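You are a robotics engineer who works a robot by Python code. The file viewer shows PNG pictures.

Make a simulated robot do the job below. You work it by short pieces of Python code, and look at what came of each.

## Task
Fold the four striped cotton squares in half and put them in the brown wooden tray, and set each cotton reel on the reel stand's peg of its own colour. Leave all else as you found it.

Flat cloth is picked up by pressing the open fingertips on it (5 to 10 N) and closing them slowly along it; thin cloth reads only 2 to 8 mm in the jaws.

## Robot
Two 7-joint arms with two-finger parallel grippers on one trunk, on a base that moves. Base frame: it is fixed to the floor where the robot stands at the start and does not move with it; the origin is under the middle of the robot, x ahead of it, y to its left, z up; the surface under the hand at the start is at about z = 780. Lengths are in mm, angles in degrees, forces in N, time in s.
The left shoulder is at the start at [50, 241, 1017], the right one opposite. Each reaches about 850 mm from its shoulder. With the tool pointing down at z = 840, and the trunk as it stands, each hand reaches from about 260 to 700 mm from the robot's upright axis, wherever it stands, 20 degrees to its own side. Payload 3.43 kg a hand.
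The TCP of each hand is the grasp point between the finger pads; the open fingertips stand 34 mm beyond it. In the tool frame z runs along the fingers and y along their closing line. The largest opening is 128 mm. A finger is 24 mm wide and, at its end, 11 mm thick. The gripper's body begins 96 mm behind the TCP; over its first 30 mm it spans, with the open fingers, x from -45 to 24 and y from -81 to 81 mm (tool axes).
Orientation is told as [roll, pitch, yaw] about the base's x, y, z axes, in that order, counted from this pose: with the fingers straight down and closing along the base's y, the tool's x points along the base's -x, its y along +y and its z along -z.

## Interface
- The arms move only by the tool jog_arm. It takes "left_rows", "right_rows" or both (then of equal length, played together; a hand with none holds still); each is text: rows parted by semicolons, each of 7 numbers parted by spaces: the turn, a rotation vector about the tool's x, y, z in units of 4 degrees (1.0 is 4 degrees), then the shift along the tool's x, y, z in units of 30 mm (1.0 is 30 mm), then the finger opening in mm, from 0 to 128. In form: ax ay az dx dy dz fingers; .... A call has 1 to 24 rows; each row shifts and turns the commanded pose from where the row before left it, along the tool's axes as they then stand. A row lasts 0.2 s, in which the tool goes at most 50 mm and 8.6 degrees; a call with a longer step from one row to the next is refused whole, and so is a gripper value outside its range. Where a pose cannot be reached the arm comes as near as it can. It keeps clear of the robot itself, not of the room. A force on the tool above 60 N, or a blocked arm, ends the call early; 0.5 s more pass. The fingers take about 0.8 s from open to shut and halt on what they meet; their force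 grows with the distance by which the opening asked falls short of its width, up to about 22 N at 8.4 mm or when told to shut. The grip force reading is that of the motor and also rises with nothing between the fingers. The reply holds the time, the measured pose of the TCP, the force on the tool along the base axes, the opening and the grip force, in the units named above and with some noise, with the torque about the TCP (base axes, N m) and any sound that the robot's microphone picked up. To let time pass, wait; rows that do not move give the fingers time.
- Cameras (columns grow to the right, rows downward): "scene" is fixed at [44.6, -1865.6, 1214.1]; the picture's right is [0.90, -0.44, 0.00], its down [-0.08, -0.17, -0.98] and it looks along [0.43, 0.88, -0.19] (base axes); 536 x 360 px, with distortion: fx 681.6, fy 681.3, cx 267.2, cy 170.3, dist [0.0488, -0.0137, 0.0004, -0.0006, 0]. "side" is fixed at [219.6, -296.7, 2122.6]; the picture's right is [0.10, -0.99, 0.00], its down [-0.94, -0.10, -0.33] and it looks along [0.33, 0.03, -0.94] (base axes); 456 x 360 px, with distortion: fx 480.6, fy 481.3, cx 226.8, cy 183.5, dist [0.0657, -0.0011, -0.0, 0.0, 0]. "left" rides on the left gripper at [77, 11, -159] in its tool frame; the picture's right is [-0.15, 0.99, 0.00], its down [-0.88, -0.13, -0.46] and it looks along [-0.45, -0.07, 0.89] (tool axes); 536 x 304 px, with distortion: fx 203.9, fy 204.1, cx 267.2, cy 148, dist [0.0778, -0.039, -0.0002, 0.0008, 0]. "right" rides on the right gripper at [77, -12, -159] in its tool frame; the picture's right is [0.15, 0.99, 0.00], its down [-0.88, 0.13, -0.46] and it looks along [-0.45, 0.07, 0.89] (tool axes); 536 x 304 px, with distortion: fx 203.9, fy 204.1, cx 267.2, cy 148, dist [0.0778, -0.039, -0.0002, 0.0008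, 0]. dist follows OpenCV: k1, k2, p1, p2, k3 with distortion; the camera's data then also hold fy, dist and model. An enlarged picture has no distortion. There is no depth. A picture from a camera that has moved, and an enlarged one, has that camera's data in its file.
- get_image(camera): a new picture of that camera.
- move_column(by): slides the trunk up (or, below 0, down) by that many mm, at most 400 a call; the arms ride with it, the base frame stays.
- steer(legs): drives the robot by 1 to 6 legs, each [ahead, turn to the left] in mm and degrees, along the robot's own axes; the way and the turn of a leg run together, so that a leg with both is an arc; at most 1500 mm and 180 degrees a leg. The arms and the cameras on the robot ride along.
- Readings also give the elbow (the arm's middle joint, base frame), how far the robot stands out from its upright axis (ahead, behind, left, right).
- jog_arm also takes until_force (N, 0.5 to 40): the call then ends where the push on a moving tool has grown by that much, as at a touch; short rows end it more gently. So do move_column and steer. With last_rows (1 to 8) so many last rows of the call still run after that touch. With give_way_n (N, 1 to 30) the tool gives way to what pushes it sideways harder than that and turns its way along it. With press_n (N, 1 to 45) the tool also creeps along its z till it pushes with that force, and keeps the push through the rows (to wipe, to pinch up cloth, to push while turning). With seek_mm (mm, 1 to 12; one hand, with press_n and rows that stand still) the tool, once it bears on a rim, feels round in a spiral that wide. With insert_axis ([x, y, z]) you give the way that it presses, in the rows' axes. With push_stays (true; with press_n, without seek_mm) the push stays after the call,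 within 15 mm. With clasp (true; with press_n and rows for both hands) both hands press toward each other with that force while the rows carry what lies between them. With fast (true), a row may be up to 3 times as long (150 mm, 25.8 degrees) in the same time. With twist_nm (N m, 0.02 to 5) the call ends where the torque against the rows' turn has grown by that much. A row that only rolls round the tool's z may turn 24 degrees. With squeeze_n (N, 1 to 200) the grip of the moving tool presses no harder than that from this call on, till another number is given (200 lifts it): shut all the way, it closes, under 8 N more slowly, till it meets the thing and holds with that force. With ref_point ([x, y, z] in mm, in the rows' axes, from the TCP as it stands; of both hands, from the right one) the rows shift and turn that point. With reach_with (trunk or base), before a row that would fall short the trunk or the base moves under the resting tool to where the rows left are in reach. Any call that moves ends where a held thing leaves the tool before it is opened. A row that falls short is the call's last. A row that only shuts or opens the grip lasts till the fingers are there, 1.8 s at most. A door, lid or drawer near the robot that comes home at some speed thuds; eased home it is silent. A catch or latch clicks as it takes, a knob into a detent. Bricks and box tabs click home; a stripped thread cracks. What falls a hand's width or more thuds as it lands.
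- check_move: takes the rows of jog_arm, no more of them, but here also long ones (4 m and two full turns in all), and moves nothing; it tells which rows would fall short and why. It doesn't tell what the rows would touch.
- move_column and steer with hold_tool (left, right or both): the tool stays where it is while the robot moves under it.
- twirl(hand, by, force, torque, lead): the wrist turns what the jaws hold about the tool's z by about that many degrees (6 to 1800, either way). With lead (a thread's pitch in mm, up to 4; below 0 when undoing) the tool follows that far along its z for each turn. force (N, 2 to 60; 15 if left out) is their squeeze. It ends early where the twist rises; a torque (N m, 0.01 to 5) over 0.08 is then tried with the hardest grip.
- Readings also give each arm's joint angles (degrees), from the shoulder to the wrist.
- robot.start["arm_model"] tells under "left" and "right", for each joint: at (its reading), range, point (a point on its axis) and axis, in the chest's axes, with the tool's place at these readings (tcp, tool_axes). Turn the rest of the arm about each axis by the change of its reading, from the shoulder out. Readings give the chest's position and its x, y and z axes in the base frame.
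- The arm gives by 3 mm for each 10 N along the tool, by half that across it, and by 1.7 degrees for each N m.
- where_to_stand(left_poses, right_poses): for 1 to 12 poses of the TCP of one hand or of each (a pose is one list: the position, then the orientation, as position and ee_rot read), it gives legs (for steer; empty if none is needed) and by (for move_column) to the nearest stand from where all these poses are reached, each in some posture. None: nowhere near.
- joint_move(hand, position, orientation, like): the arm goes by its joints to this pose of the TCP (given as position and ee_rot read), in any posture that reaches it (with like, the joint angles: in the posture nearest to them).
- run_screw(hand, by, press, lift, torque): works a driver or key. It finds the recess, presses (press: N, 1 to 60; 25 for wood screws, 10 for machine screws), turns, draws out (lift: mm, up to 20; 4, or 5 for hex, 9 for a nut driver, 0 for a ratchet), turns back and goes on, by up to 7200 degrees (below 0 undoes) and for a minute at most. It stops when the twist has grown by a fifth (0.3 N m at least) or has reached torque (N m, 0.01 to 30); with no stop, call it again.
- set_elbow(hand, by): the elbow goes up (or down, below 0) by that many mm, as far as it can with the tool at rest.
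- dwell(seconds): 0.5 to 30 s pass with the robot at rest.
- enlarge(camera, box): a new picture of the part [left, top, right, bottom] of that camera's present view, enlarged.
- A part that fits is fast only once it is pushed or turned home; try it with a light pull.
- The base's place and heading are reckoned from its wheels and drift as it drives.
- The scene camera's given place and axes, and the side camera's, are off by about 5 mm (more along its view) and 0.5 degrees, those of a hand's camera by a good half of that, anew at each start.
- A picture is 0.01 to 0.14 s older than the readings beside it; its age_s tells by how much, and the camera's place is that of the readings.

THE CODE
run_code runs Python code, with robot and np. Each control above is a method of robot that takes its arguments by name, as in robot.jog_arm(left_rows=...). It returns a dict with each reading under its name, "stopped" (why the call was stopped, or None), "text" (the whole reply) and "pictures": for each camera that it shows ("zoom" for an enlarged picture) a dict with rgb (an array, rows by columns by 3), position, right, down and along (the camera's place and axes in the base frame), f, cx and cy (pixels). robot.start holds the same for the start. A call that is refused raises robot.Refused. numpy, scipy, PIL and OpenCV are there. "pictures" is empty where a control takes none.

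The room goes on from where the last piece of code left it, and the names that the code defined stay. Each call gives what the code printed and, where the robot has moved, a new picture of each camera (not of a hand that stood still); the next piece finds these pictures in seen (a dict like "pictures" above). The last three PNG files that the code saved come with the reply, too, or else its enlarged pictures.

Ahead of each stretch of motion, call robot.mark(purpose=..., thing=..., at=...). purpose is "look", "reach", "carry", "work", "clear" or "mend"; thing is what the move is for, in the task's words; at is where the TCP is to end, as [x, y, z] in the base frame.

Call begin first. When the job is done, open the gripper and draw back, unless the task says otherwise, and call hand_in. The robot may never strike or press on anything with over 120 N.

Request:
begin()

```text
The code runs in /workdir/runs/start0.
t: 0.0
left_position: [496.6, 108.5, 973.3]
left_ee_rot: [-0.1, 0.0, 0.0]
left_force: [0.0, 0.0, 0.0]
left_moment: [0.0, 0.0, 0.0]
left_width: 128.0
left_grasp_force: 0.1
left_joint angles: [120.1, 21.7, -100.9, 76.5, -63.1, 97.2, -126.1]
left_elbow: [307.0, 338.0, 1162.0]
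right_position: [506.4, -376.1, 982.6]
right_ee_rot: [0.0, 0.0, 0.0]
right_force: [0.0, 0.0, 0.0]
right_moment: [0.0, 0.0, 0.0]
right_width: 128.0
right_grasp_force: 0.0
right_joint angles: [123.0, 49.7, -105.4, 72.1, -73.0, 106.1, -158.1]
right_elbow: [233.0, -465.0, 1130.0]
trunk travel left (down, up): [-188.0, 213.0]
robot x, y, heading: [-1.7, 3.1, 0.2]
stands out: [550.0, 280.0, 400.0, 530.0]
chest position: [-0.0, -0.0, 1017.2]
chest axes: [[1.0, 0.0, 0.0], [0.0, 1.0, 0.0], [0.0, 0.0, 1.0]]
at 0 s; pictures: scene, right, left, side
```

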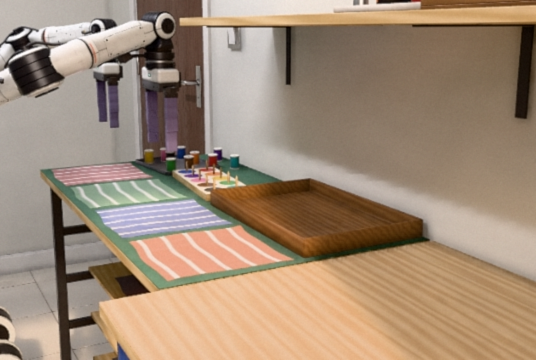

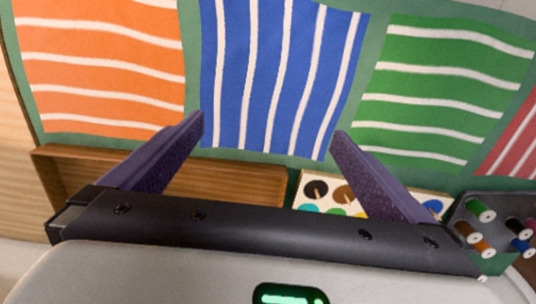

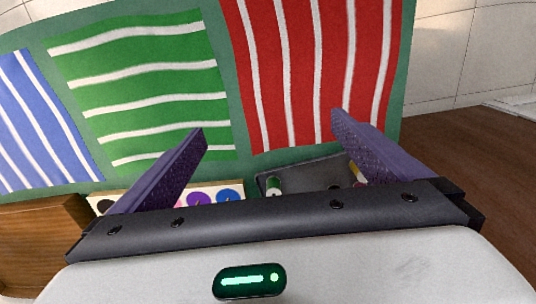

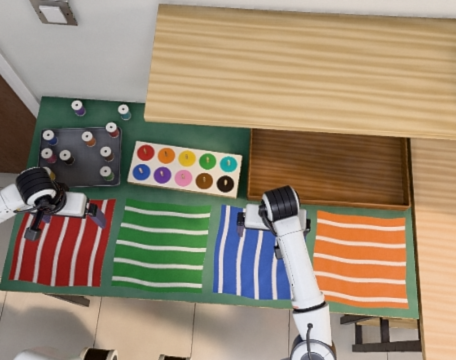

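```python
import json
for k,v in robot.start.items():
    if k not in('pictures','text'): print(k, v)
for k,p in robot.start['pictures'].items():
    print(k,{a:(b if a!='rgb' else b.shape) for a,b in p.items()})
r=robot.enlarge(camera='side',box=[20,85,140,195])
r2=robot.enlarge(camera='side',box=[120,125,250,215])
r3=robot.enlarge(camera='scene',box=[130,130,260,210])
print({a:(b if a!='rgb' else b.shape) for a,b in r['pictures']['zoom'].items()})
```

```text
stopped None
t 0.0
left_position [496.6, 108.5, 973.3]
left_ee_rot [-0.1, 0.0, 0.0]
left_force [0.0, 0.0, 0.0]
left_moment [0.0, 0.0, 0.0]
left_width 128.0
left_grasp_force 0.1
left_joint angles [120.1, 21.7, -100.9, 76.5, -63.1, 97.2, -126.1]
left_elbow [307.0, 338.0, 1162.0]
right_position [506.4, -376.1, 982.6]
right_ee_rot [0.0, 0.0, 0.0]
right_force [0.0, 0.0, 0.0]
right_moment [0.0, 0.0, 0.0]
right_width 128.0
right_grasp_force 0.0
right_joint angles [123.0, 49.7, -105.4, 72.1, -73.0, 106.1, -158.1]
right_elbow [233.0, -465.0, 1130.0]
trunk travel left (down, up) [-188.0, 213.0]
robot x, y, heading [-1.7, 3.1, 0.2]
stands out [550.0, 280.0, 400.0, 530.0]
chest position [-0.0, -0.0, 1017.2]
chest axes [[1.0, 0.0, 0.0], [0.0, 1.0, 0.0], [0.0, 0.0, 1.0]]
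arm_model {'left': {'at': [120.11, 21.73, -100.85, 76.53, -63.07, 97.25, -126.11], 'range': [[-66.0, 170.0], [-23.0, 147.0], [-147.0, 147.0], [2.0, 144.0], [-164.0, 164.0], [-115.0, 115.0], [-172.0, 172.0]], 'point': [[50.0, 176.7, 0.0], [50.0, 241.1, 0.0], [124.7, 275.6, 43.3], [307.3, 337.7, 144.8], [377.2, 272.2, 166.1], [496.5, 108.8, 192.1], [496.5, 108.7, 137.1]], 'axis': [[0.0, -1.0, 0.0], [-0.5016, 0.0, 0.8651], [-0.8036, -0.3703, -0.466], [0.4324, 0.1749, -0.8846], [-0.5849, 0.801, -0.1275], [0.8077, 0.5896, -0.0006], [-0.0003, 0.0015, 1.0]], 'slides': [False, False, False, False, False, False, False], 'tcp': [496.6, 108.5, -43.9], 'tool_axes': [[-1.0, -0.0003, -0.0003], [-0.0003, 1.0, -0.0015], [0.0003, -0.0015, -1.0]]}, 'right': {'at': [122.98, 49.74, -105.41, 72.07, -73.02, 106.1, -158.08], 'range': [[-66.0, 170.0], [-23.0, 147.0], [-147.0, 147.0], [2.0, 144.0], [-164.0, 164.0], [-115.0, 115.0], [-172.0, 172.0]], 'point': [[50.0, -176.8, 0.0], [50.0, -241.2, 0.0], [100.4, -312.1, 32.7], [233.3, -465.2, 112.6], [324.5, -449.3, 144.8], [506.4, -376.3, 201.4], [506.4, -376.2, 146.4]], 'axis': [[0.0, -1.0, 0.0], [0.5444, 0.0, -0.8388], [0.5421, -0.7631, 0.3518], [-0.3548, 0.1717, 0.9191], [0.8917, 0.3578, 0.2773], [-0.3726, 0.928, 0.0005], [-0.0001, 0.0005, -1.0]], 'slides': [False, False, False, False, False, False, False], 'tcp': [506.4, -376.1, -34.6], 'tool_axes': [[-1.0, 0.0007, 0.0001], [0.0007, 1.0, 0.0005], [-0.0001, 0.0005, -1.0]]}}
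scene {'position': array([   44.6, -1865.6,  1214.1]), 'right': array([ 0.9004, -0.4351,  0.    ]), 'down': array([-0.0846, -0.175 , -0.9809]), 'along': array([ 0.4268,  0.8832, -0.1944]), 'f': 681.6, 'cx': 267.2, 'cy': 170.3, 'fy': 681.3, 'dist': array([ 0.0488, -0.0137,  0.0004, -0.0006,  0.    ]), 'model': 'radial', 'age_s': 0.051, 'rgb': (360, 536, 3)}
right {'position': array([ 429.3, -387. , 1142. ]), 'right': array([-1.467e-01,  9.892e-01,  6.000e-04]), 'down': array([0.8812, 0.1304, 0.4545]), 'along': array([ 0.4495,  0.0671, -0.8907]), 'f': 203.9, 'cx': 267.2, 'cy': 148.0, 'fy': 204.1, 'dist': array([ 0.0778, -0.039 , -0.0002,  0.0008,  0.    ]), 'model': 'radial', 'age_s': 0.028, 'rgb': (304, 536, 3)}
left {'position': array([ 419.7,  119.3, 1132.3]), 'right': array([ 0.145 ,  0.9895, -0.0016]), 'down': array([ 0.8812, -0.1284,  0.4549]), 'along': array([ 0.4499, -0.0674, -0.8906]), 'f': 203.9, 'cx': 267.2, 'cy': 148.0, 'fy': 204.1, 'dist': array([ 0.0778, -0.039 , -0.0002,  0.0008,  0.    ]), 'model': 'radial', 'age_s': 0.025, 'rgb': (304, 536, 3)}
side {'position': array([ 219.6, -296.7, 2122.6]), 'right': array([ 0.1035, -0.9946,  0.    ]), 'down': array([-0.9373, -0.0976, -0.3346]), 'along': array([ 0.3328,  0.0346, -0.9424]), 'f': 480.6, 'cx': 226.8, 'cy': 183.5, 'fy': 481.3, 'dist': array([ 0.0657, -0.0011, -0.    ,  0.    ,  0.    ]), 'model': 'radial', 'age_s': 0.036, 'rgb': (360, 456, 3)}
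{'position': array([ 219.6, -296.7, 2122.6]), 'right': array([ 0.1035, -0.9946,  0.    ]), 'down': array([-0.9373, -0.0976, -0.3346]), 'along': array([ 0.3328,  0.0346, -0.9424]), 'f': 1581.2, 'cx': 706.3, 'cy': 321.9, 'age_s': 0.036, 'rgb': (360, 456, 3)}
at 0 s; pictures: 002_zoom.png, 003_zoom.png, 004_zoom.png
```

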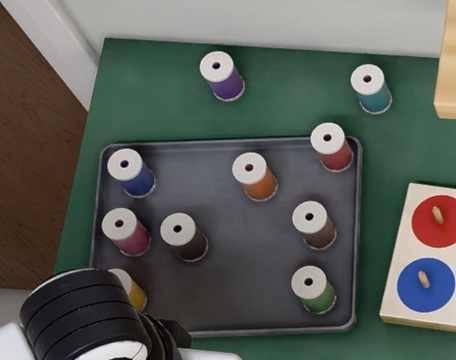

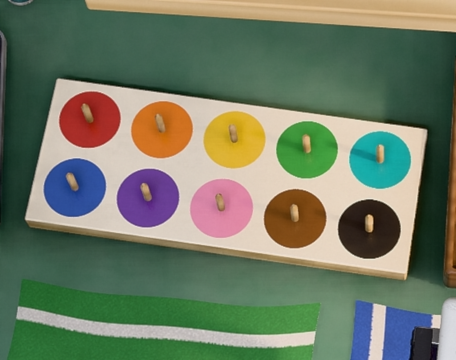

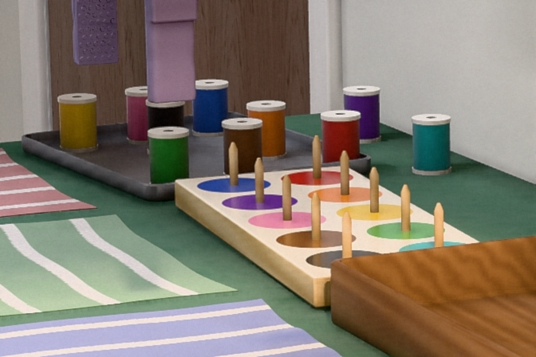

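```python
import cv2
from PIL import Image, ImageDraw
from scipy.spatial.transform import Rotation as Rot
def Kd(p):
    K=np.array([[p['f'],0,p['cx']],[0,p.get('fy',p['f']),p['cy']],[0,0,1.]])
    d=np.array(p['dist'],float) if 'dist' in p and p['dist'] is not None else np.zeros(5)
    return K,d
def Rc(p): return np.array([p['right'],p['down'],p['along']],float)
def ray(p,u,v):
    K,d=Kd(p)
    x=cv2.undistortPointsIter(np.array([[[u,v]]],float),K,d,None,None,(3,100,1e-9))[0,0]
    w=Rc(p).T@np.array([x[0],x[1],1.]); return np.array(p['position'],float),w/np.linalg.norm(w)
def onz(p,u,v,z):
    o,w=ray(p,u,v); return o+w*(z-o[2])/w[2]
def proj(p,P):
    K,d=Kd(p); P=np.atleast_2d(np.array(P,float))
    c=(P-np.array(p['position']))@Rc(p).T
    return cv2.projectPoints(c,np.zeros(3),np.zeros(3),K,d)[0][:,0,:]
def tri(*obs):
    A=np.zeros((3,3));b=np.zeros(3);rs=[]
    for p,u,v in obs:
        o,w=ray(p,u,v);M=np.eye(3)-np.outer(w,w);A+=M;b+=M@o;rs.append((o,M))
    X=np.linalg.solve(A,b); return X,[float(np.linalg.norm(M@(X-o))) for o,M in rs]
def zoom(cam,box): return robot.enlarge(camera=cam,box=list(box))['pictures']['zoom']
def show(p,name,s=2,pts=None,grid=50):
    im=Image.fromarray(p['rgb'] if isinstance(p,dict) else p); w,h=im.size
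    im=im.resize((w*s,h*s),Image.BICUBIC); d=ImageDraw.Draw(im)
    if grid:
        for x in range(0,w,grid): d.line([((x+.5)*s,0),((x+.5)*s,8)],fill=(255,255,0)); d.text(((x+.5)*s+2,8),str(x),fill=(255,255,0))
        for y in range(0,h,grid): d.line([(0,(y+.5)*s),(8,(y+.5)*s)],fill=(255,255,0)); d.text((10,(y+.5)*s-4),str(y),fill=(255,255,0))
    if pts is not None:
        for u,v in pts:
            U,V=(u+.5)*s,(v+.5)*s
            d.line([(U-4,V),(U+4,V)],fill=(0,255,255)); d.line([(U,V-4),(U,V+4)],fill=(0,255,255))
    im.save(name)
np.set_printoptions(precision=1,suppress=True,linewidth=150)
S0=robot.start['pictures']
zA=zoom('side',[125,135,201,195]); zB=zoom('side',[175,140,251,200]); zC=zoom('scene',[165,150,255,210])
show(zA,'a.png');show(zB,'b.png');show(zC,'c.png')
```

```text
at 0 s; pictures: a.png, b.png, c.png
```

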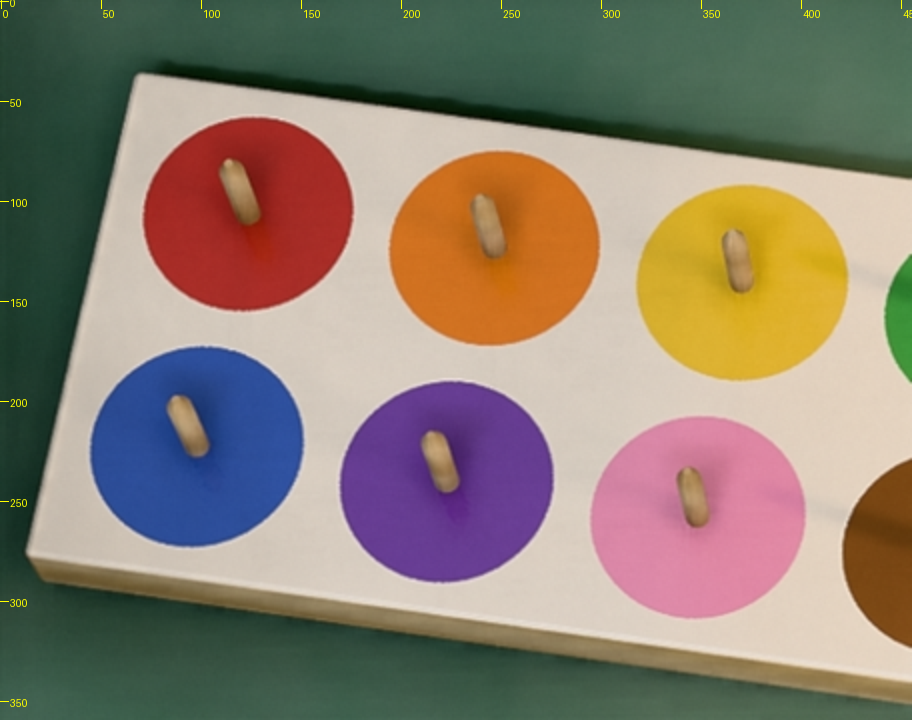

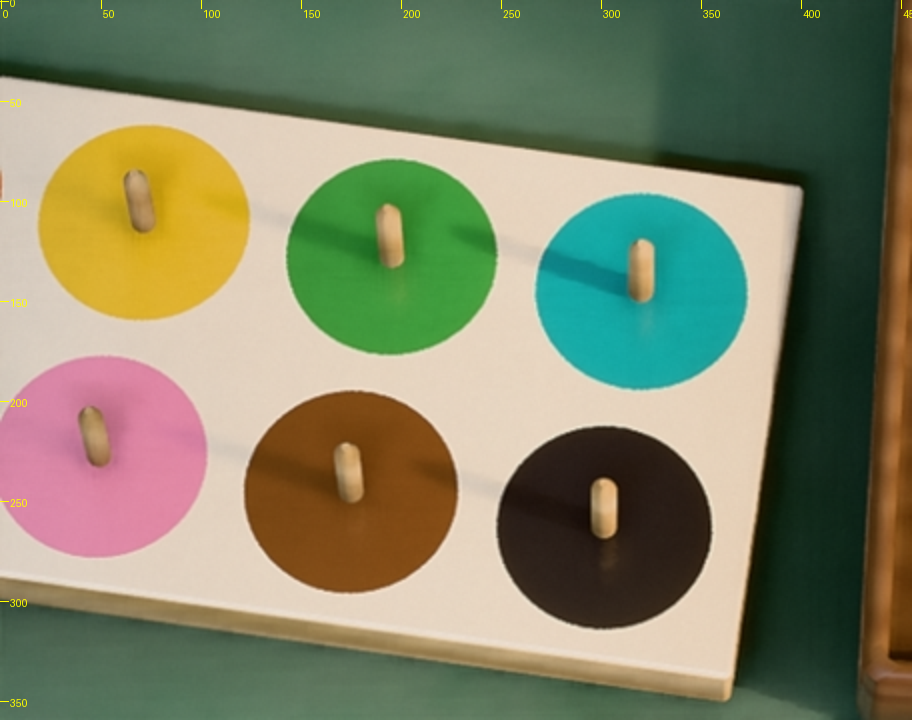

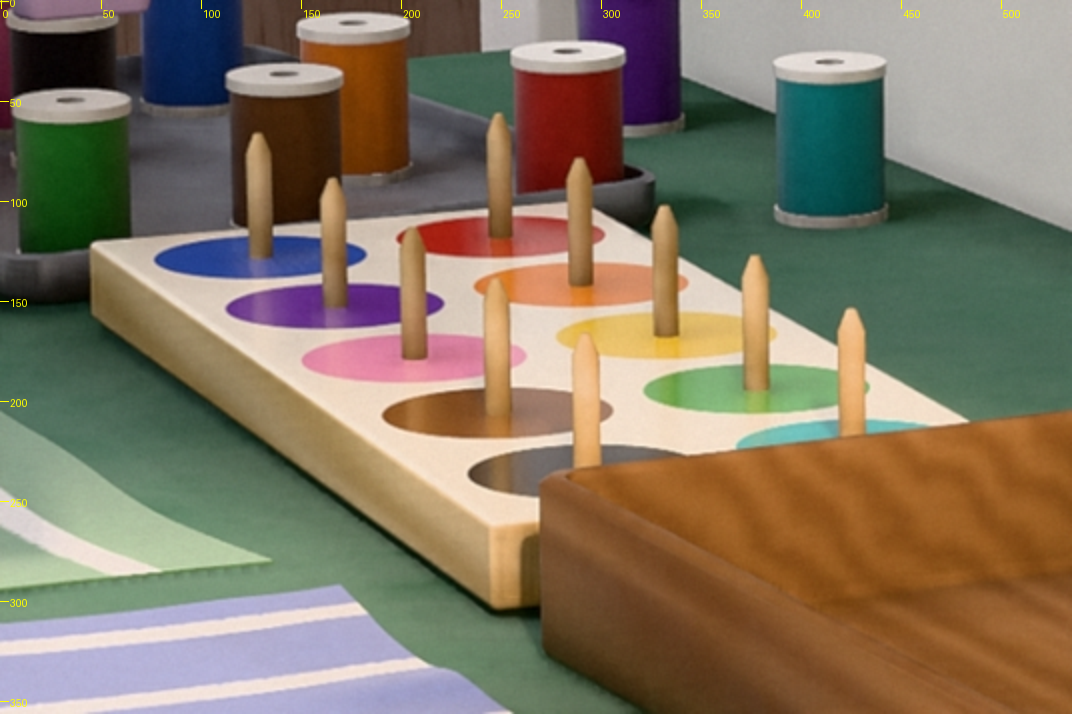

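```python
def D(p,u,v,s=2): return (p,u/s-.5,v/s-.5)
pegobs={
'blue':[(zA,177,399,197,446),(zC,258,132,260,257)],
'purple':[(zA,432,435,447,481),(zC,333,178,335,305)],
'pink':[(zA,689,471,697,517),(zC,413,227,414,357)],
'brown':[(zB,346,446,351,492),(zC,497,278,498,413)],
'black':[(zB,603,482,604,527),(zC,585,333,None,None)],
'red':[(zA,229,163,249,214),(zC,498,113,500,236)],
'orange':[(zA,481,197,494,248),(zC,579,157,581,284)],
'yellow':[(zA,734,232,742,282),(zC,665,205,666,335)],
'green':[(zB,388,208,392,257),(zC,755,255,757,389)],
'teal':[(zB,642,243,641,291),(zC,851,308,None,None)]}
for k,o in pegobs.items():
    t=tri(*[D(a[0],a[1],a[2]) for a in o])
    b=tri(*[D(a[0],a[3],a[4]) for a in o]) if o[1][3] else None
    print(k,t[0],np.round(t[1],1), b[0] if b else None)
zD=zoom('side',[30,122,106,182]); zE=zoom('side',[65,95,141,155]); zF=zoom('scene',[135,135,225,195]); zG=zoom('side',[60,135,136,195])
show(zD,'a.png');show(zE,'b.png');show(zF,'c.png')
```

```text
blue [686.3  -0.2 853.9] [1.5 1.5] [686.3   0.4 822.6]
purple [683.8 -61.1 853.1] [1.5 1.5] [683.8 -60.7 822.1]
pink [ 681.4 -122.4  852.2] [1.5 1.5] [ 681.3 -121.6  821.3]
brown [ 679.1 -183.2  851.5] [1.5 1.5] [ 678.8 -183.   820.4]
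black [ 676.6 -244.1  850.7] [1.7 1.7] None
red [747.7  -2.7 854.2] [1.2 1.2] [747.7  -2.5 823.1]
orange [745.3 -63.8 853.6] [1.2 1.2] [745.4 -63.2 822.2]
yellow [ 743.  -124.9  852.7] [1.3 1.3] [ 743.  -124.4  821.4]
green [ 740.4 -186.   851.9] [1.2 1.2] [ 740.5 -185.8  820.6]
teal [ 737.9 -247.1  851.2] [1.3 1.3] None
at 0 s; pictures: a.png, b.png, c.png
```

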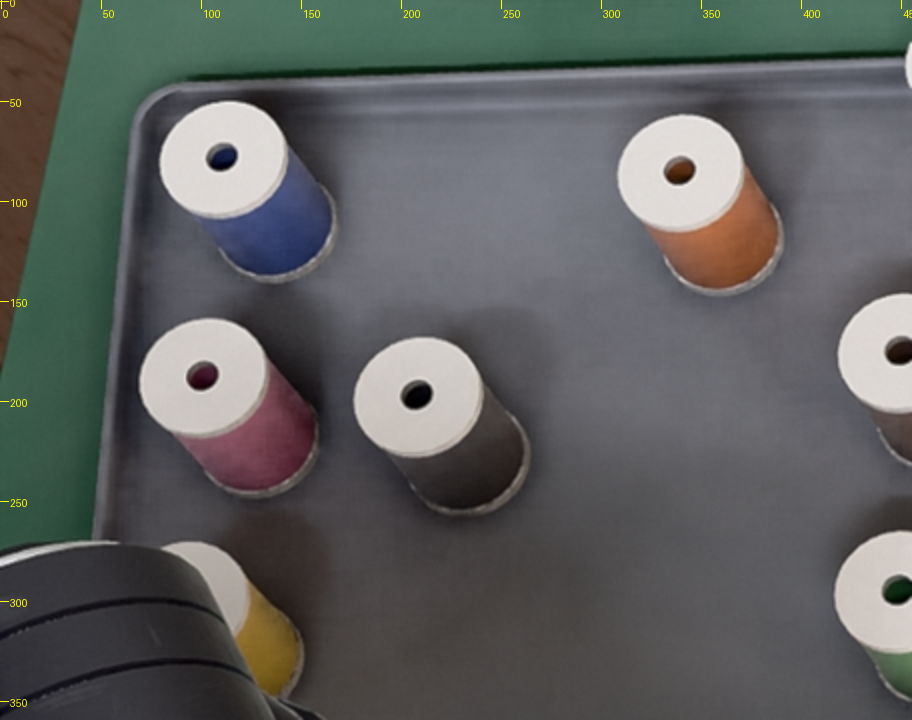

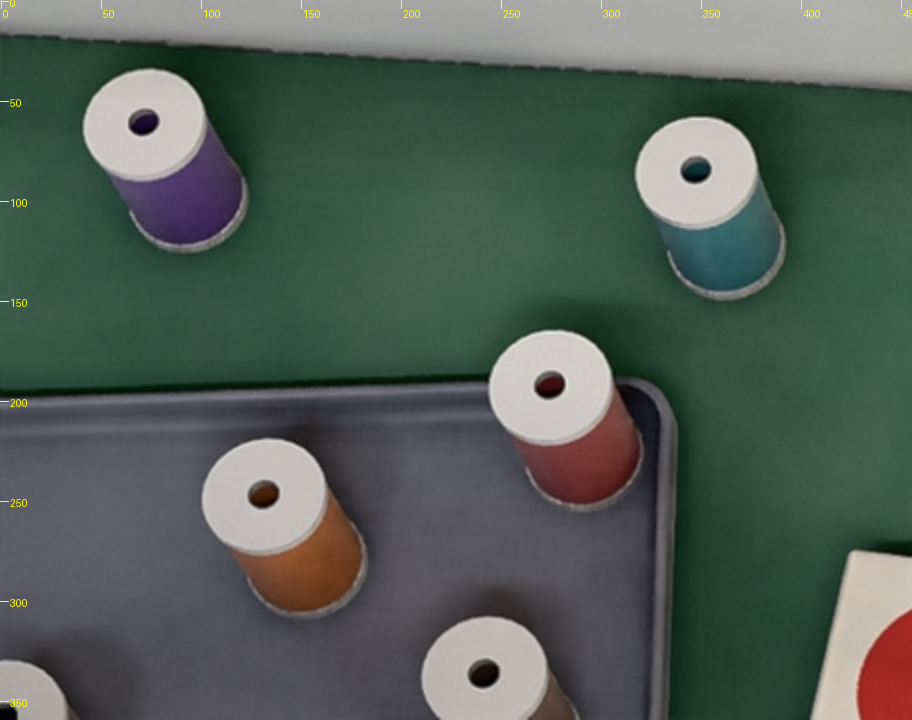

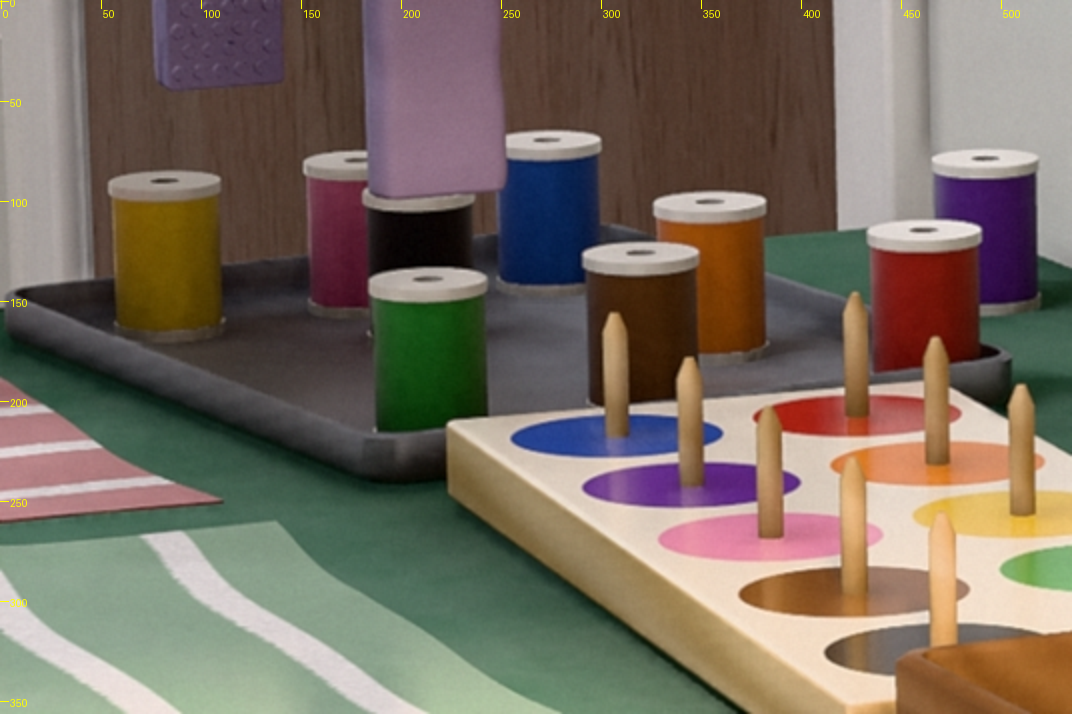

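```python
zH=zoom('side',[0,165,228,345]); zI=zoom('side',[200,165,428,345]); zJ=zoom('scene',[30,120,330,321])
show(zH,'a.png');show(zI,'b.png');show(zJ,'c.png')
```

```text
at 0 s; pictures: a.png, b.png, c.png
```

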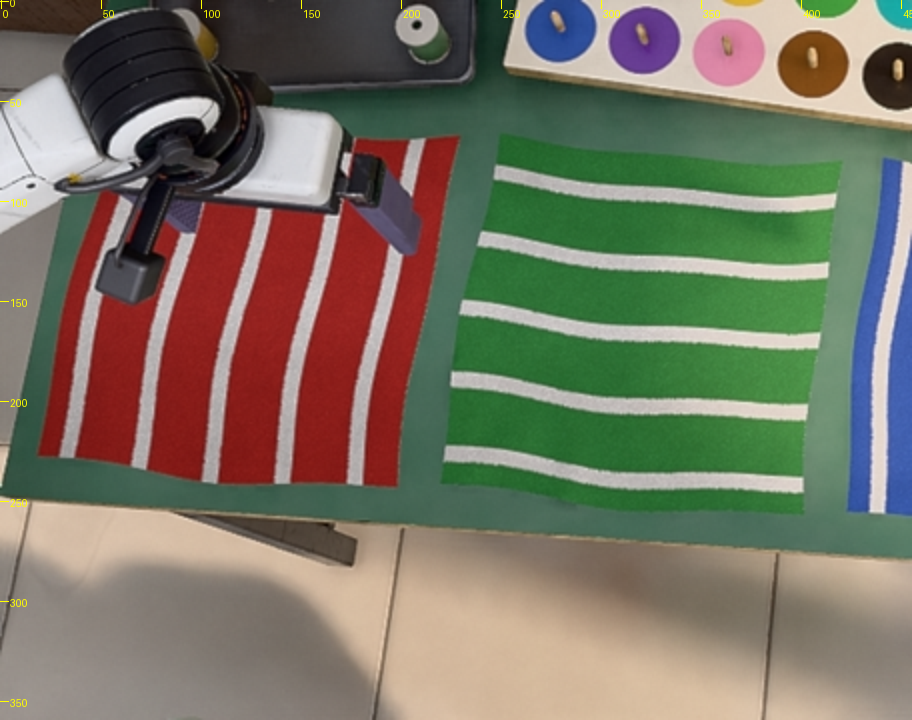

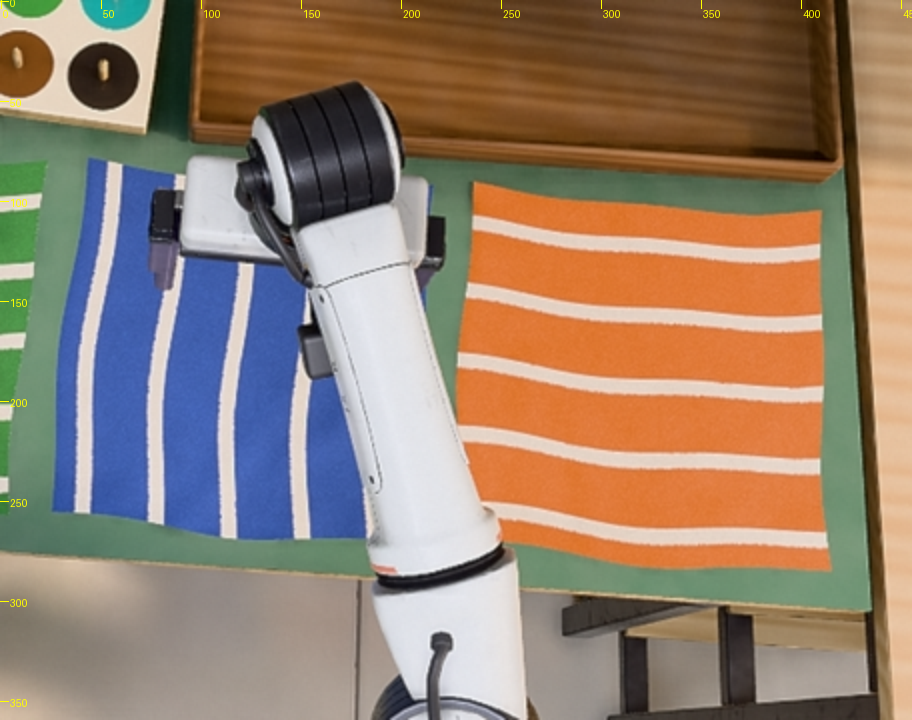

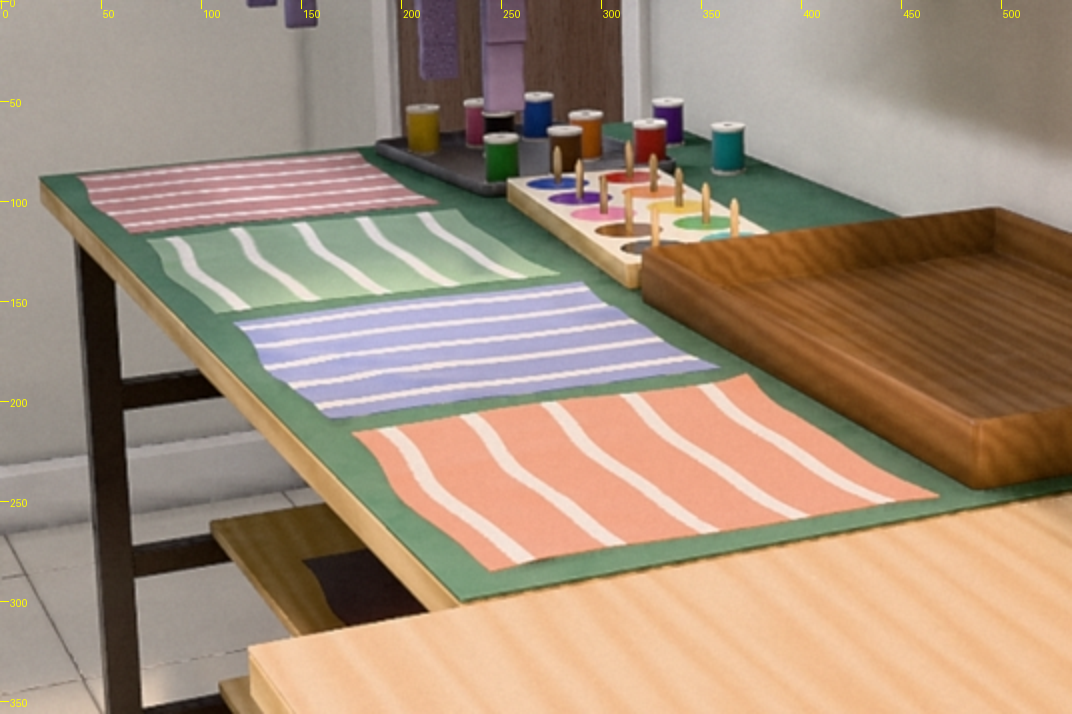

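```python
show(S0['left'],'a.png');show(S0['right'],'b.png');show(zG,'c.png')
```

```text
at 0 s; pictures: a.png, b.png, c.png
```

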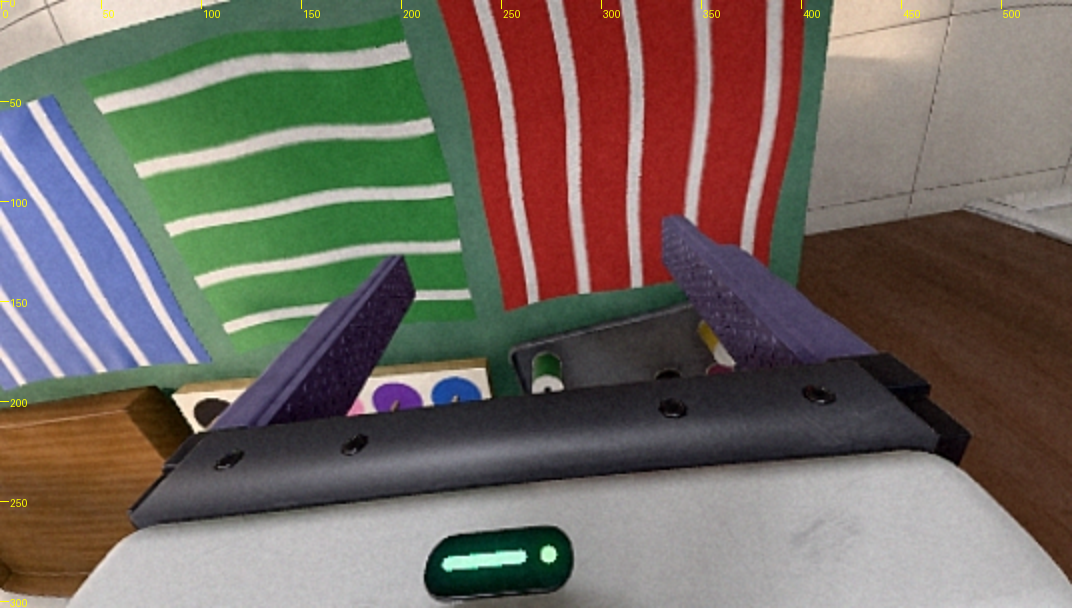

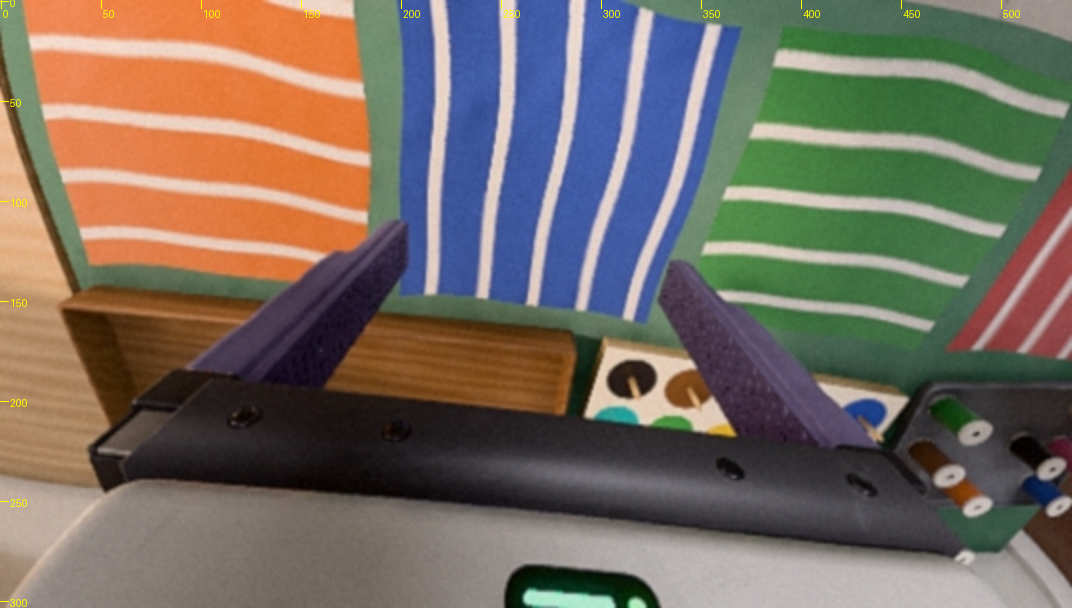

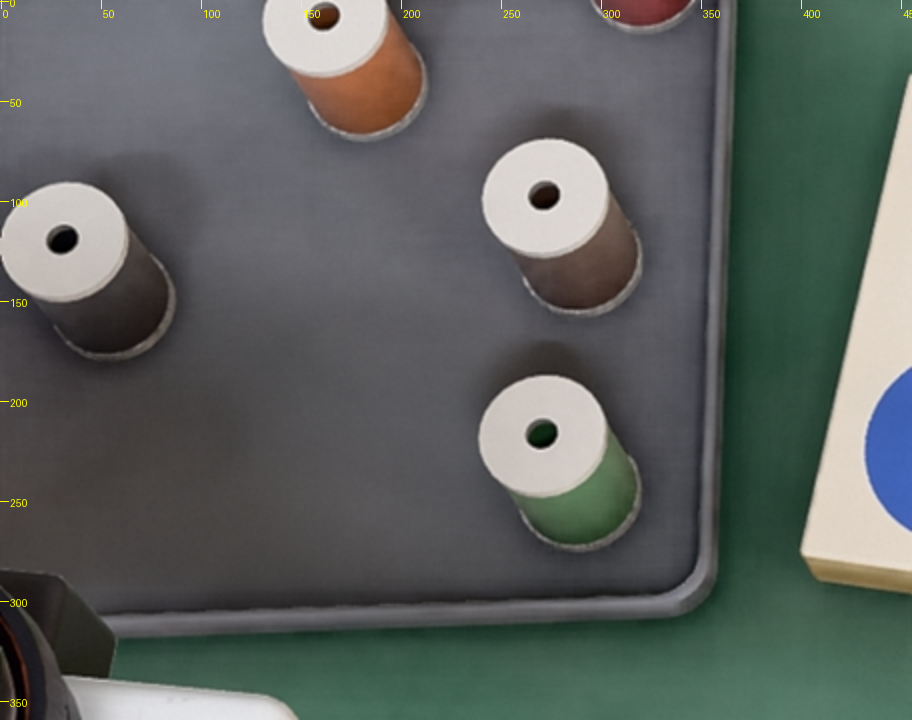

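```python
from scipy.optimize import least_squares
L0,R0=S0['left'],S0['right']
OBS=[]  # (name, camname, pic, u, v, sigma_px)
def add(cam,p,d,sig=0.7,s=2):
    for k,(u,v) in d.items(): OBS.append((k,cam,p,u/s-.5,v/s-.5,sig))
add('side',zH,{'c_red_NL':(38,455),'c_red_NR':(397,487),'c_red_FR':(460,136),'c_green_FL':(500,134),'c_green_FR':(843,162),'c_green_NL':(442,483),'c_green_NR':(803,513),'c_blue_FL':(884,158),'c_blue_NL':(848,511)})
add('side',zI,{'c_blue_FL':(89,158),'c_blue_NL':(53,511),'c_orange_FL':(473,181),'c_orange_FR':(822,211),'c_orange_NR':(831,571)})
add('scene',zJ,{'c_red_NL':(77,177),'c_red_FL':(361,152),'c_red_FR':(438,203),'c_red_NR':(131,233),'c_green_NL':(147,240),'c_green_FL':(457,209),'c_green_FR':(560,273),'c_green_NR':(219,313),'c_blue_NL':(234,323),'c_blue_FL':(584,282),'c_blue_FR':(720,367),'c_blue_NR':(333,419),'c_orange_NL':(353,433),'c_orange_FL':(749,374),'c_orange_FR':(940,495),'c_orange_NR':(492,571)},0.9)
add('left',L0,{'c_green_NR':(85,80),'c_green_FR':(234,352),'c_green_FL':(476,319),'c_red_FR':(505,311),'c_blue_NL':(52,95),'c_blue_FL':(211,361)},0.9)
add('right',R0,{'c_orange_FR':(89,264),'c_blue_FR':(401,294),'c_blue_FL':(645,323),'c_blue_NL':(741,28),'c_green_NR':(783,26),'c_green_FL':(925,347),'c_red_FR':(947,349),'r_green':(975,433),'r_brown':(949,476),'r_orange':(977,506),'r_black':(1050,468),'r_blue':(1057,510)},0.9)
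add('side',zD,{'r_blue':(222,157),'r_pink':(202,376),'r_black':(417,395),'r_orange':(680,170)})
add('side',zE,{'r_purple':(143,122),'r_teal':(696,169),'r_red':(549,384),'r_brown':(484,673)})
add('side',zG,{'r_green':(542,434)})
add('scene',zF,{'r_yellow':(165,181),'r_pink':(357,160),'r_blue':(547,140),'r_orange':(710,202),'r_green':(428,279),'r_brown':(641,252),'r_red':(923,230),'r_purple':(985,158)})
add('scene',zC,{'r_teal':(829,62)})
add('side',zD,{'r_yellow':(186,602)},4)
for k,o in pegobs.items():
    add('side',o[0][0],{'t_'+k:o[0][1:3]},1.5); add('side',o[0][0],{'b_'+k:o[0][3:5]},1.0)
    add('scene',o[1][0],{'t_'+k:o[1][1:3]},1.0)
    if o[1][3]: add('scene',o[1][0],{'b_'+k:o[1][3:5]},1.0)
CAMS=['side','scene','left','right']
CORR={c:np.zeros(6) for c in CAMS}
def corr(p,c):
    # c: rotvec(deg, cam axes), shift(mm, cam axes)
    q=dict(p);R=Rc(p); R2=Rot.from_rotvec(np.radians(c[:3])).as_matrix()@R
    q['right'],q['down'],q['along']=R2; q['position']=np.array(p['position'],float)+R.T@c[3:]; return q
def cp(cam,p): return corr(p,CORR[cam])
def group(n):
    if n.startswith('c_'): return 'table'
    if n.startswith('t_'): return 'tip'
    if n.startswith('b_'): return 'base'
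    if n in('r_teal','r_purple'): return 'reelT'
    if n.startswith('r_'): return 'reel'
    return None
Z0={'table':782,'tip':835,'base':803,'reel':832,'reelT':830}
PT={}
def bundle(extra=None,verbose=True):
    names=sorted({o[0] for o in OBS}); gs=list(Z0)
    x0=[CORR[c] for c in CAMS]+[[Z0[g] for g in gs]]
    for n in names:
        if n not in PT:
            o=[o for o in OBS if o[0]==n]
            PT[n]=onz(o[0][2],o[0][3],o[0][4],Z0[group(n)]) if group(n) else tri(*[(a[2],a[3],a[4]) for a in o])[0]
        x0.append(PT[n])
    x0=np.concatenate(x0); ni={n:i for i,n in enumerate(names)}
    byp={}
    for i,o in enumerate(OBS): byp.setdefault(id(o[2]),[]).append(i)
    def f(x,ret=False):
        C={c:x[6*i:6*i+6] for i,c in enumerate(CAMS)}; Z=dict(zip(gs,x[24:24+len(gs)])); P=x[24+len(gs):].reshape(-1,3)
        res=np.zeros((len(OBS),2))
        for idx in byp.values():
            o=OBS[idx[0]]; q=corr(o[2],C[o[1]])
            uv=proj(q,P[[ni[OBS[i][0]] for i in idx]])
            res[idx]=(uv-np.array([OBS[i][3:5] for i in idx]))/np.array([OBS[i][5] for i in idx])[:,None]
        r=[res.ravel()]
        for c in CAMS: r.append(C[c]/(np.array([.4,.4,.4,4,4,7]) if c in('side','scene') else np.array([.22,.22,.22,2,2,3])))
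        r.append([(P[ni[n],2]-Z[group(n)])/.4 for n in names if group(n)])
        r.append(np.concatenate([(P[ni[n],:2]-P[ni['b'+n[1:]],:2])/.2 for n in names if n.startswith('t_')]))
        if extra: r.append(extra(C,Z,{n:P[ni[n]] for n in names}))
        if ret: return C,Z,P,res
        return np.concatenate(r)
    s=least_squares(f,x0,loss='soft_l1',x_scale='jac')
    C,Z,P,res=f(s.x,True); CORR.update(C); Z0.update(Z); PT.update(dict(zip(names,P)))
    if verbose:
        for c in CAMS: print(c,np.round(C[c],2).tolist())
        print({k:round(v,1) for k,v in Z.items()},'rms',np.sqrt((res**2).mean()))
        for o,r in zip(OBS,res):
            if np.abs(r).max()>2.2: print('out',o[0],o[1],r)
bundle()
for n in sorted(PT): print(n,PT[n])
```

```text
side [0.21, -0.27, -0.22, -0.44, 0.46, 6.01]
scene [0.64, -0.2, -0.11, 0.66, -0.76, 0.87]
left [-0.03, -0.05, 0.08, 1.05, 0.42, -2.59]
right [0.02, -0.04, -0.01, -1.16, -0.8, 1.08]
{'table': np.float64(780.8), 'tip': np.float64(832.1), 'base': np.float64(800.9), 'reel': np.float64(824.8), 'reelT': np.float64(820.6)} rms 0.4716743112027562
out c_green_FL right [-4.6  1.5]
b_black [ 679.5 -250.6  800.9]
b_blue [691.4  -3.4 800.9]
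b_brown [ 682.5 -188.8  800.9]
b_green [ 744.3 -191.9  800.8]
b_orange [750.3 -68.  800.9]
b_pink [ 685.4 -126.9  800.9]
b_purple [688.4 -65.2 801. ]
b_red [753.2  -6.5 800.9]
b_teal [ 741.4 -253.6  800.9]
b_yellow [ 747.4 -130.   800.9]
c_blue_FL [ 623.9 -245.8  780.8]
c_blue_FR [ 627.  -491.6  780.8]
c_blue_NL [ 373.  -246.7  780.8]
c_blue_NR [ 377.6 -492.1  780.8]
c_green_FL [613.8  32.5 780.9]
c_green_FR [ 617.1 -216.8  780.9]
c_green_NL [364.3  30.1 780.8]
c_green_NR [ 368.6 -216.3  780.7]
c_orange_FL [ 634.  -521.4  781. ]
c_orange_FR [ 636.4 -770.7  780.9]
c_orange_NL [ 381.3 -524.   780.8]
c_orange_NR [ 385.3 -771.2  780.8]
c_red_FL [607.6 304.1 780.8]
c_red_FR [609.   61.4 780.8]
c_red_NL [355.4 307.8 780.8]
c_red_NR [358.3  60.1 780.8]
r_black [713.3 217.9 824.7]
r_blue [770.7 278.4 824.7]
r_brown [736.6 104.4 824.8]
r_green [675.5  93.8 824.8]
r_orange [778.2 166.5 824.7]
r_pink [713.  270.4 824.8]
r_purple [878.3 218.2 820.6]
r_red [814.4 102.5 824.7]
r_teal [878.9  77.7 820.6]
r_yellow [655.8 261.5 824.8]
t_black [ 679.5 -250.6  832. ]
t_blue [691.4  -3.4 832.1]
t_brown [ 682.5 -188.9  832.1]
t_green [ 744.3 -191.9  832.1]
t_orange [750.3 -68.1 832.1]
t_pink [ 685.5 -127.   832. ]
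t_purple [688.5 -65.2 832.1]
t_red [753.2  -6.5 832.1]
t_teal [ 741.4 -253.6  832.1]
t_yellow [ 747.4 -130.   832.1]
at 0 s; pictures: none, as the robot has not moved
```

```python
zK=zoom('side',[228,80,456,260]); zL=zoom('scene',[200,150,450,318]); 
show(zK,'a.png');show(zL,'b.png');show(S0['scene'],'c.png')
```

```text
at 0 s; pictures: a.png, b.png, c.png
```

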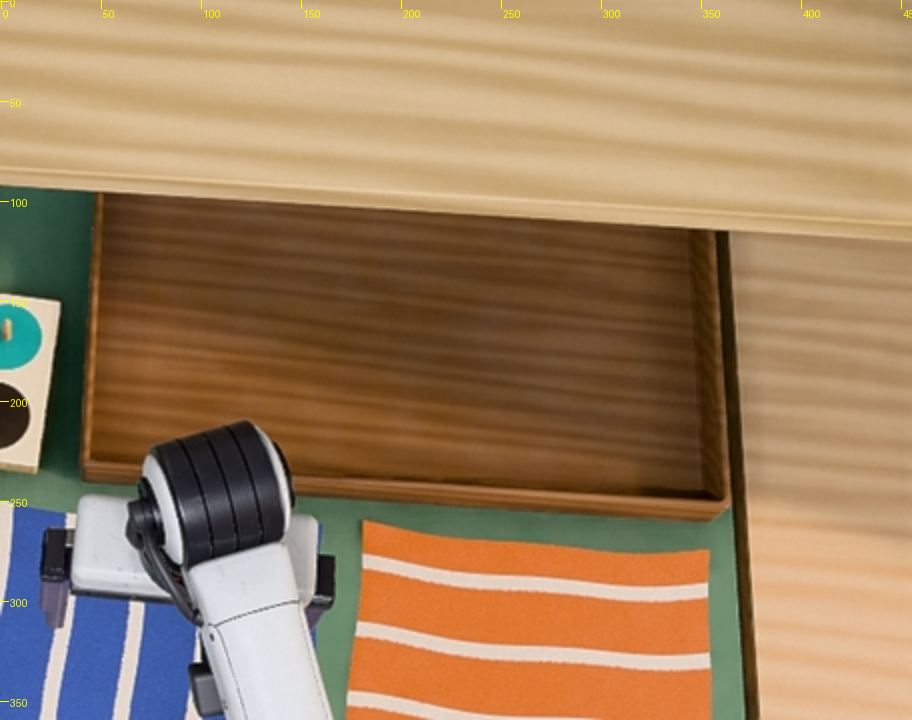

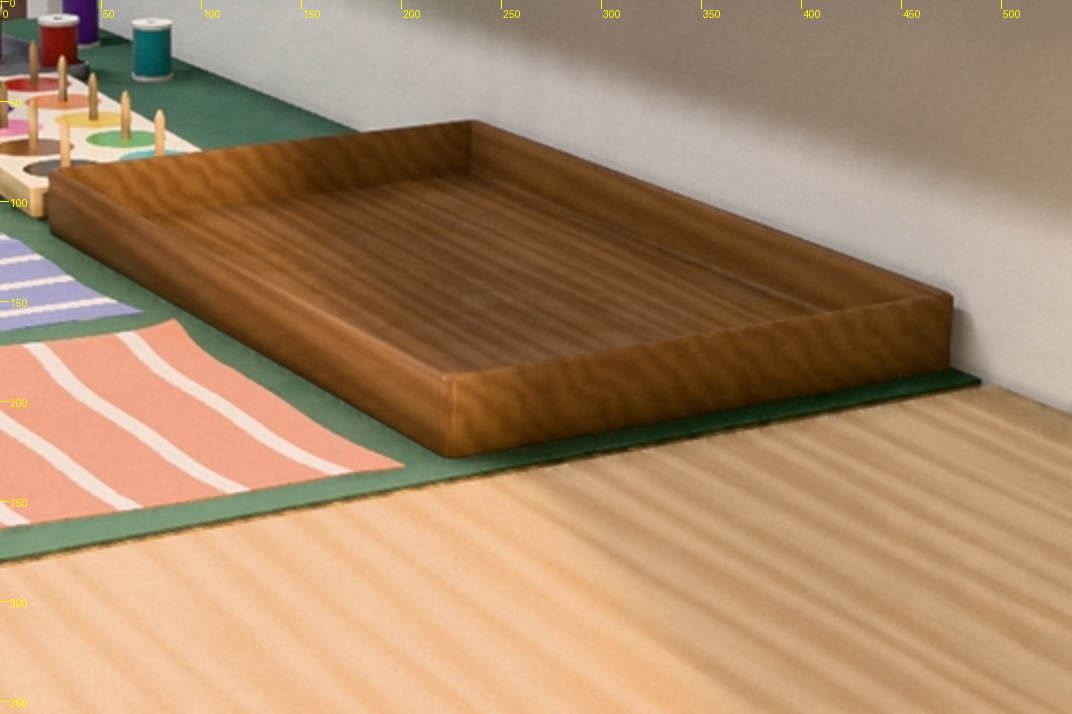

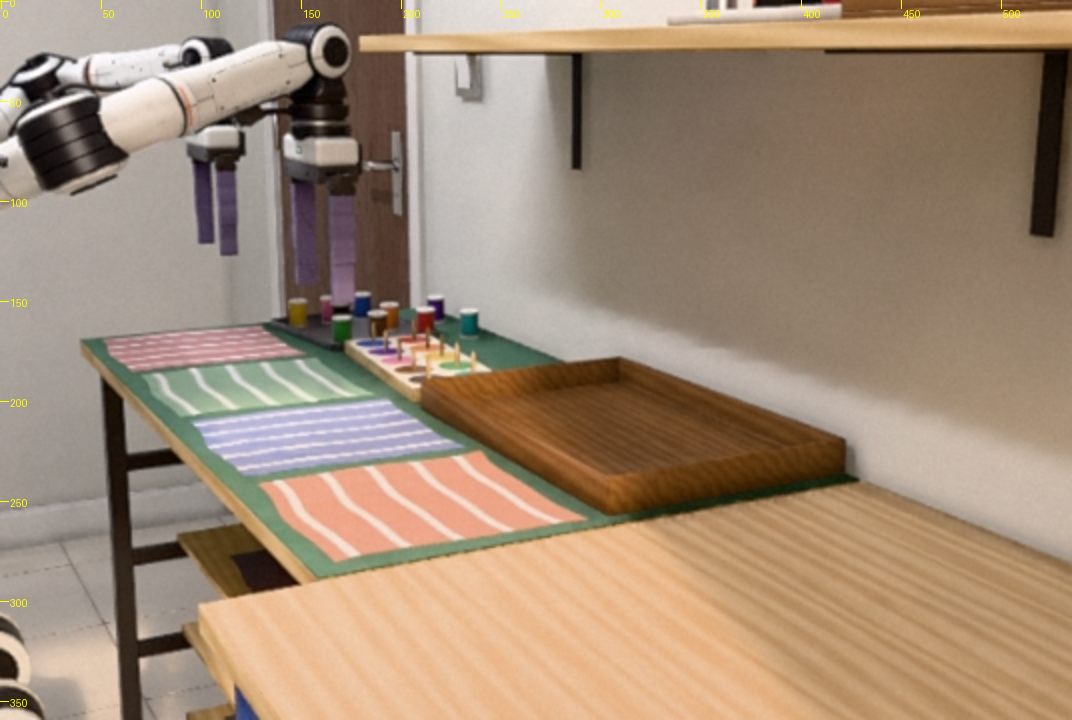

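```python
ZT=780.3
sK,sL,sc,sd=cp('side',zK),cp('scene',zL),cp('scene',S0['scene']),cp('side',S0['side'])
print('tray NR top',tri(D(sK,727,497),D(sL,452,378)))
print('tray NL top',tri(D(sK,82,460),D(sL,49,172)))
print('tray bottom NR',onz(*D(sL,449,458),ZT),onz(*D(sK,714,521),ZT),'NL',onz(*D(sL,50,231),ZT),onz(*D(sK,82,480),ZT),'FR',onz(*D(sL,950,367),ZT))
for z in (820,823,826): print(z,'FL top',onz(*D(sL,476,120),z),'FR top',onz(*D(sL,953,295),z))
print('table FR',onz(*D(sL,982,381),ZT),'table FL',onz(sd,41,96,ZT),'table NL',onz(*D(sc,81,340),ZT),'table NR',onz(*D(cp('side',zI),871,610),ZT))
print('shelf corner',tri(D(sc,360,37),(sd,144.5,113)),tri(D(sc,360,51),(sd,144.5,120)))
print('shelf edge', onz(sd,455,137,1213),onz(sd,159,4,1235))
print('inner floor FL', [onz(*D(sL,471,173),z) for z in (783,786,789,792)])
print('nb table',tri(D(sc,199,604),(sd,424,360)))
# reel size
q=cp('side',zG)
print(np.linalg.norm(onz(*D(q,478,436),824.8)-onz(*D(q,608,434),824.8)),np.linalg.norm(onz(*D(q,526,434),824.8)-onz(*D(q,558,434),824.8)))
q=cp('scene',zC); P=PT['r_teal']; d=np.dot(P-q['position'],q['along']); print('dia',(886-773)/2*d/q['f'],'thread',(884-777)/2*d/q['f'],'h',(212-62)/2*d/q['f'])
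P=PT['t_green']; d=np.dot(P-q['position'],q['along']); print('peg',27/2*d/q['f'])
```

```text
tray NR top (array([ 662.5, -769.2,  818.1]), [1.9785623316752874, 1.9785623316751195])
tray NL top (array([ 645.2, -315.3,  817.2]), [1.6545353653341042, 1.6545353653341157])
tray bottom NR [ 658.6 -770.4  780.3] [ 658.2 -774.1  780.3] NL [ 644.6 -312.2  780.3] [ 643.7 -317.6  780.3] FR [ 949.5 -760.4  780.3]
820 FL top [ 930.  -315.9  820. ] FR top [ 943.7 -767.1  820. ]
823 FL top [ 923.3 -327.6  823. ] FR top [ 936.9 -775.5  823. ]
826 FL top [ 916.6 -339.4  826. ] FR top [ 930.1 -783.8  826. ]
table FR [ 949.  -785.7  780.3] table FL [917.  348.  780.3] table NL [325.4 320.  780.3] table NR [ 362.3 -797.1  780.3]
shelf corner (array([ 657.7,  -86.6, 1239.6]), [3.9359644400919036, 3.9359644400917038]) (array([ 654.7,  -85.1, 1220.3]), [0.9286999999172872, 0.9286999999173131])
shelf edge [ 682.9 -720.  1213. ] [ 932.2  -78.1 1235. ]
inner floor FL [array([ 933.3, -304.5,  783. ]), array([ 927.2, -315.3,  786. ]), array([ 921. , -326.2,  789. ]), array([ 914.8, -337. ,  792. ])]
nb table (array([ 259.5, -806.5,  778.2]), [1.4918069335881963, 1.4918069335881012])
30.962149833653505 7.631180944332523
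dia 29.861392468105453 thread 28.275831806082152 h 39.63901655058246
peg 6.147327833551695
at 0 s; pictures: none, as the robot has not moved
```

```python
z1=zoom('side',[40,250,230,360]); z2=zoom('scene',[0,170,200,360]); z3=zoom('side',[125,225,215,296])
show(z1,'a.png');show(z2,'b.png');show(z3,'c.png')
```

```text
at 0 s; pictures: a.png, b.png, c.png
```

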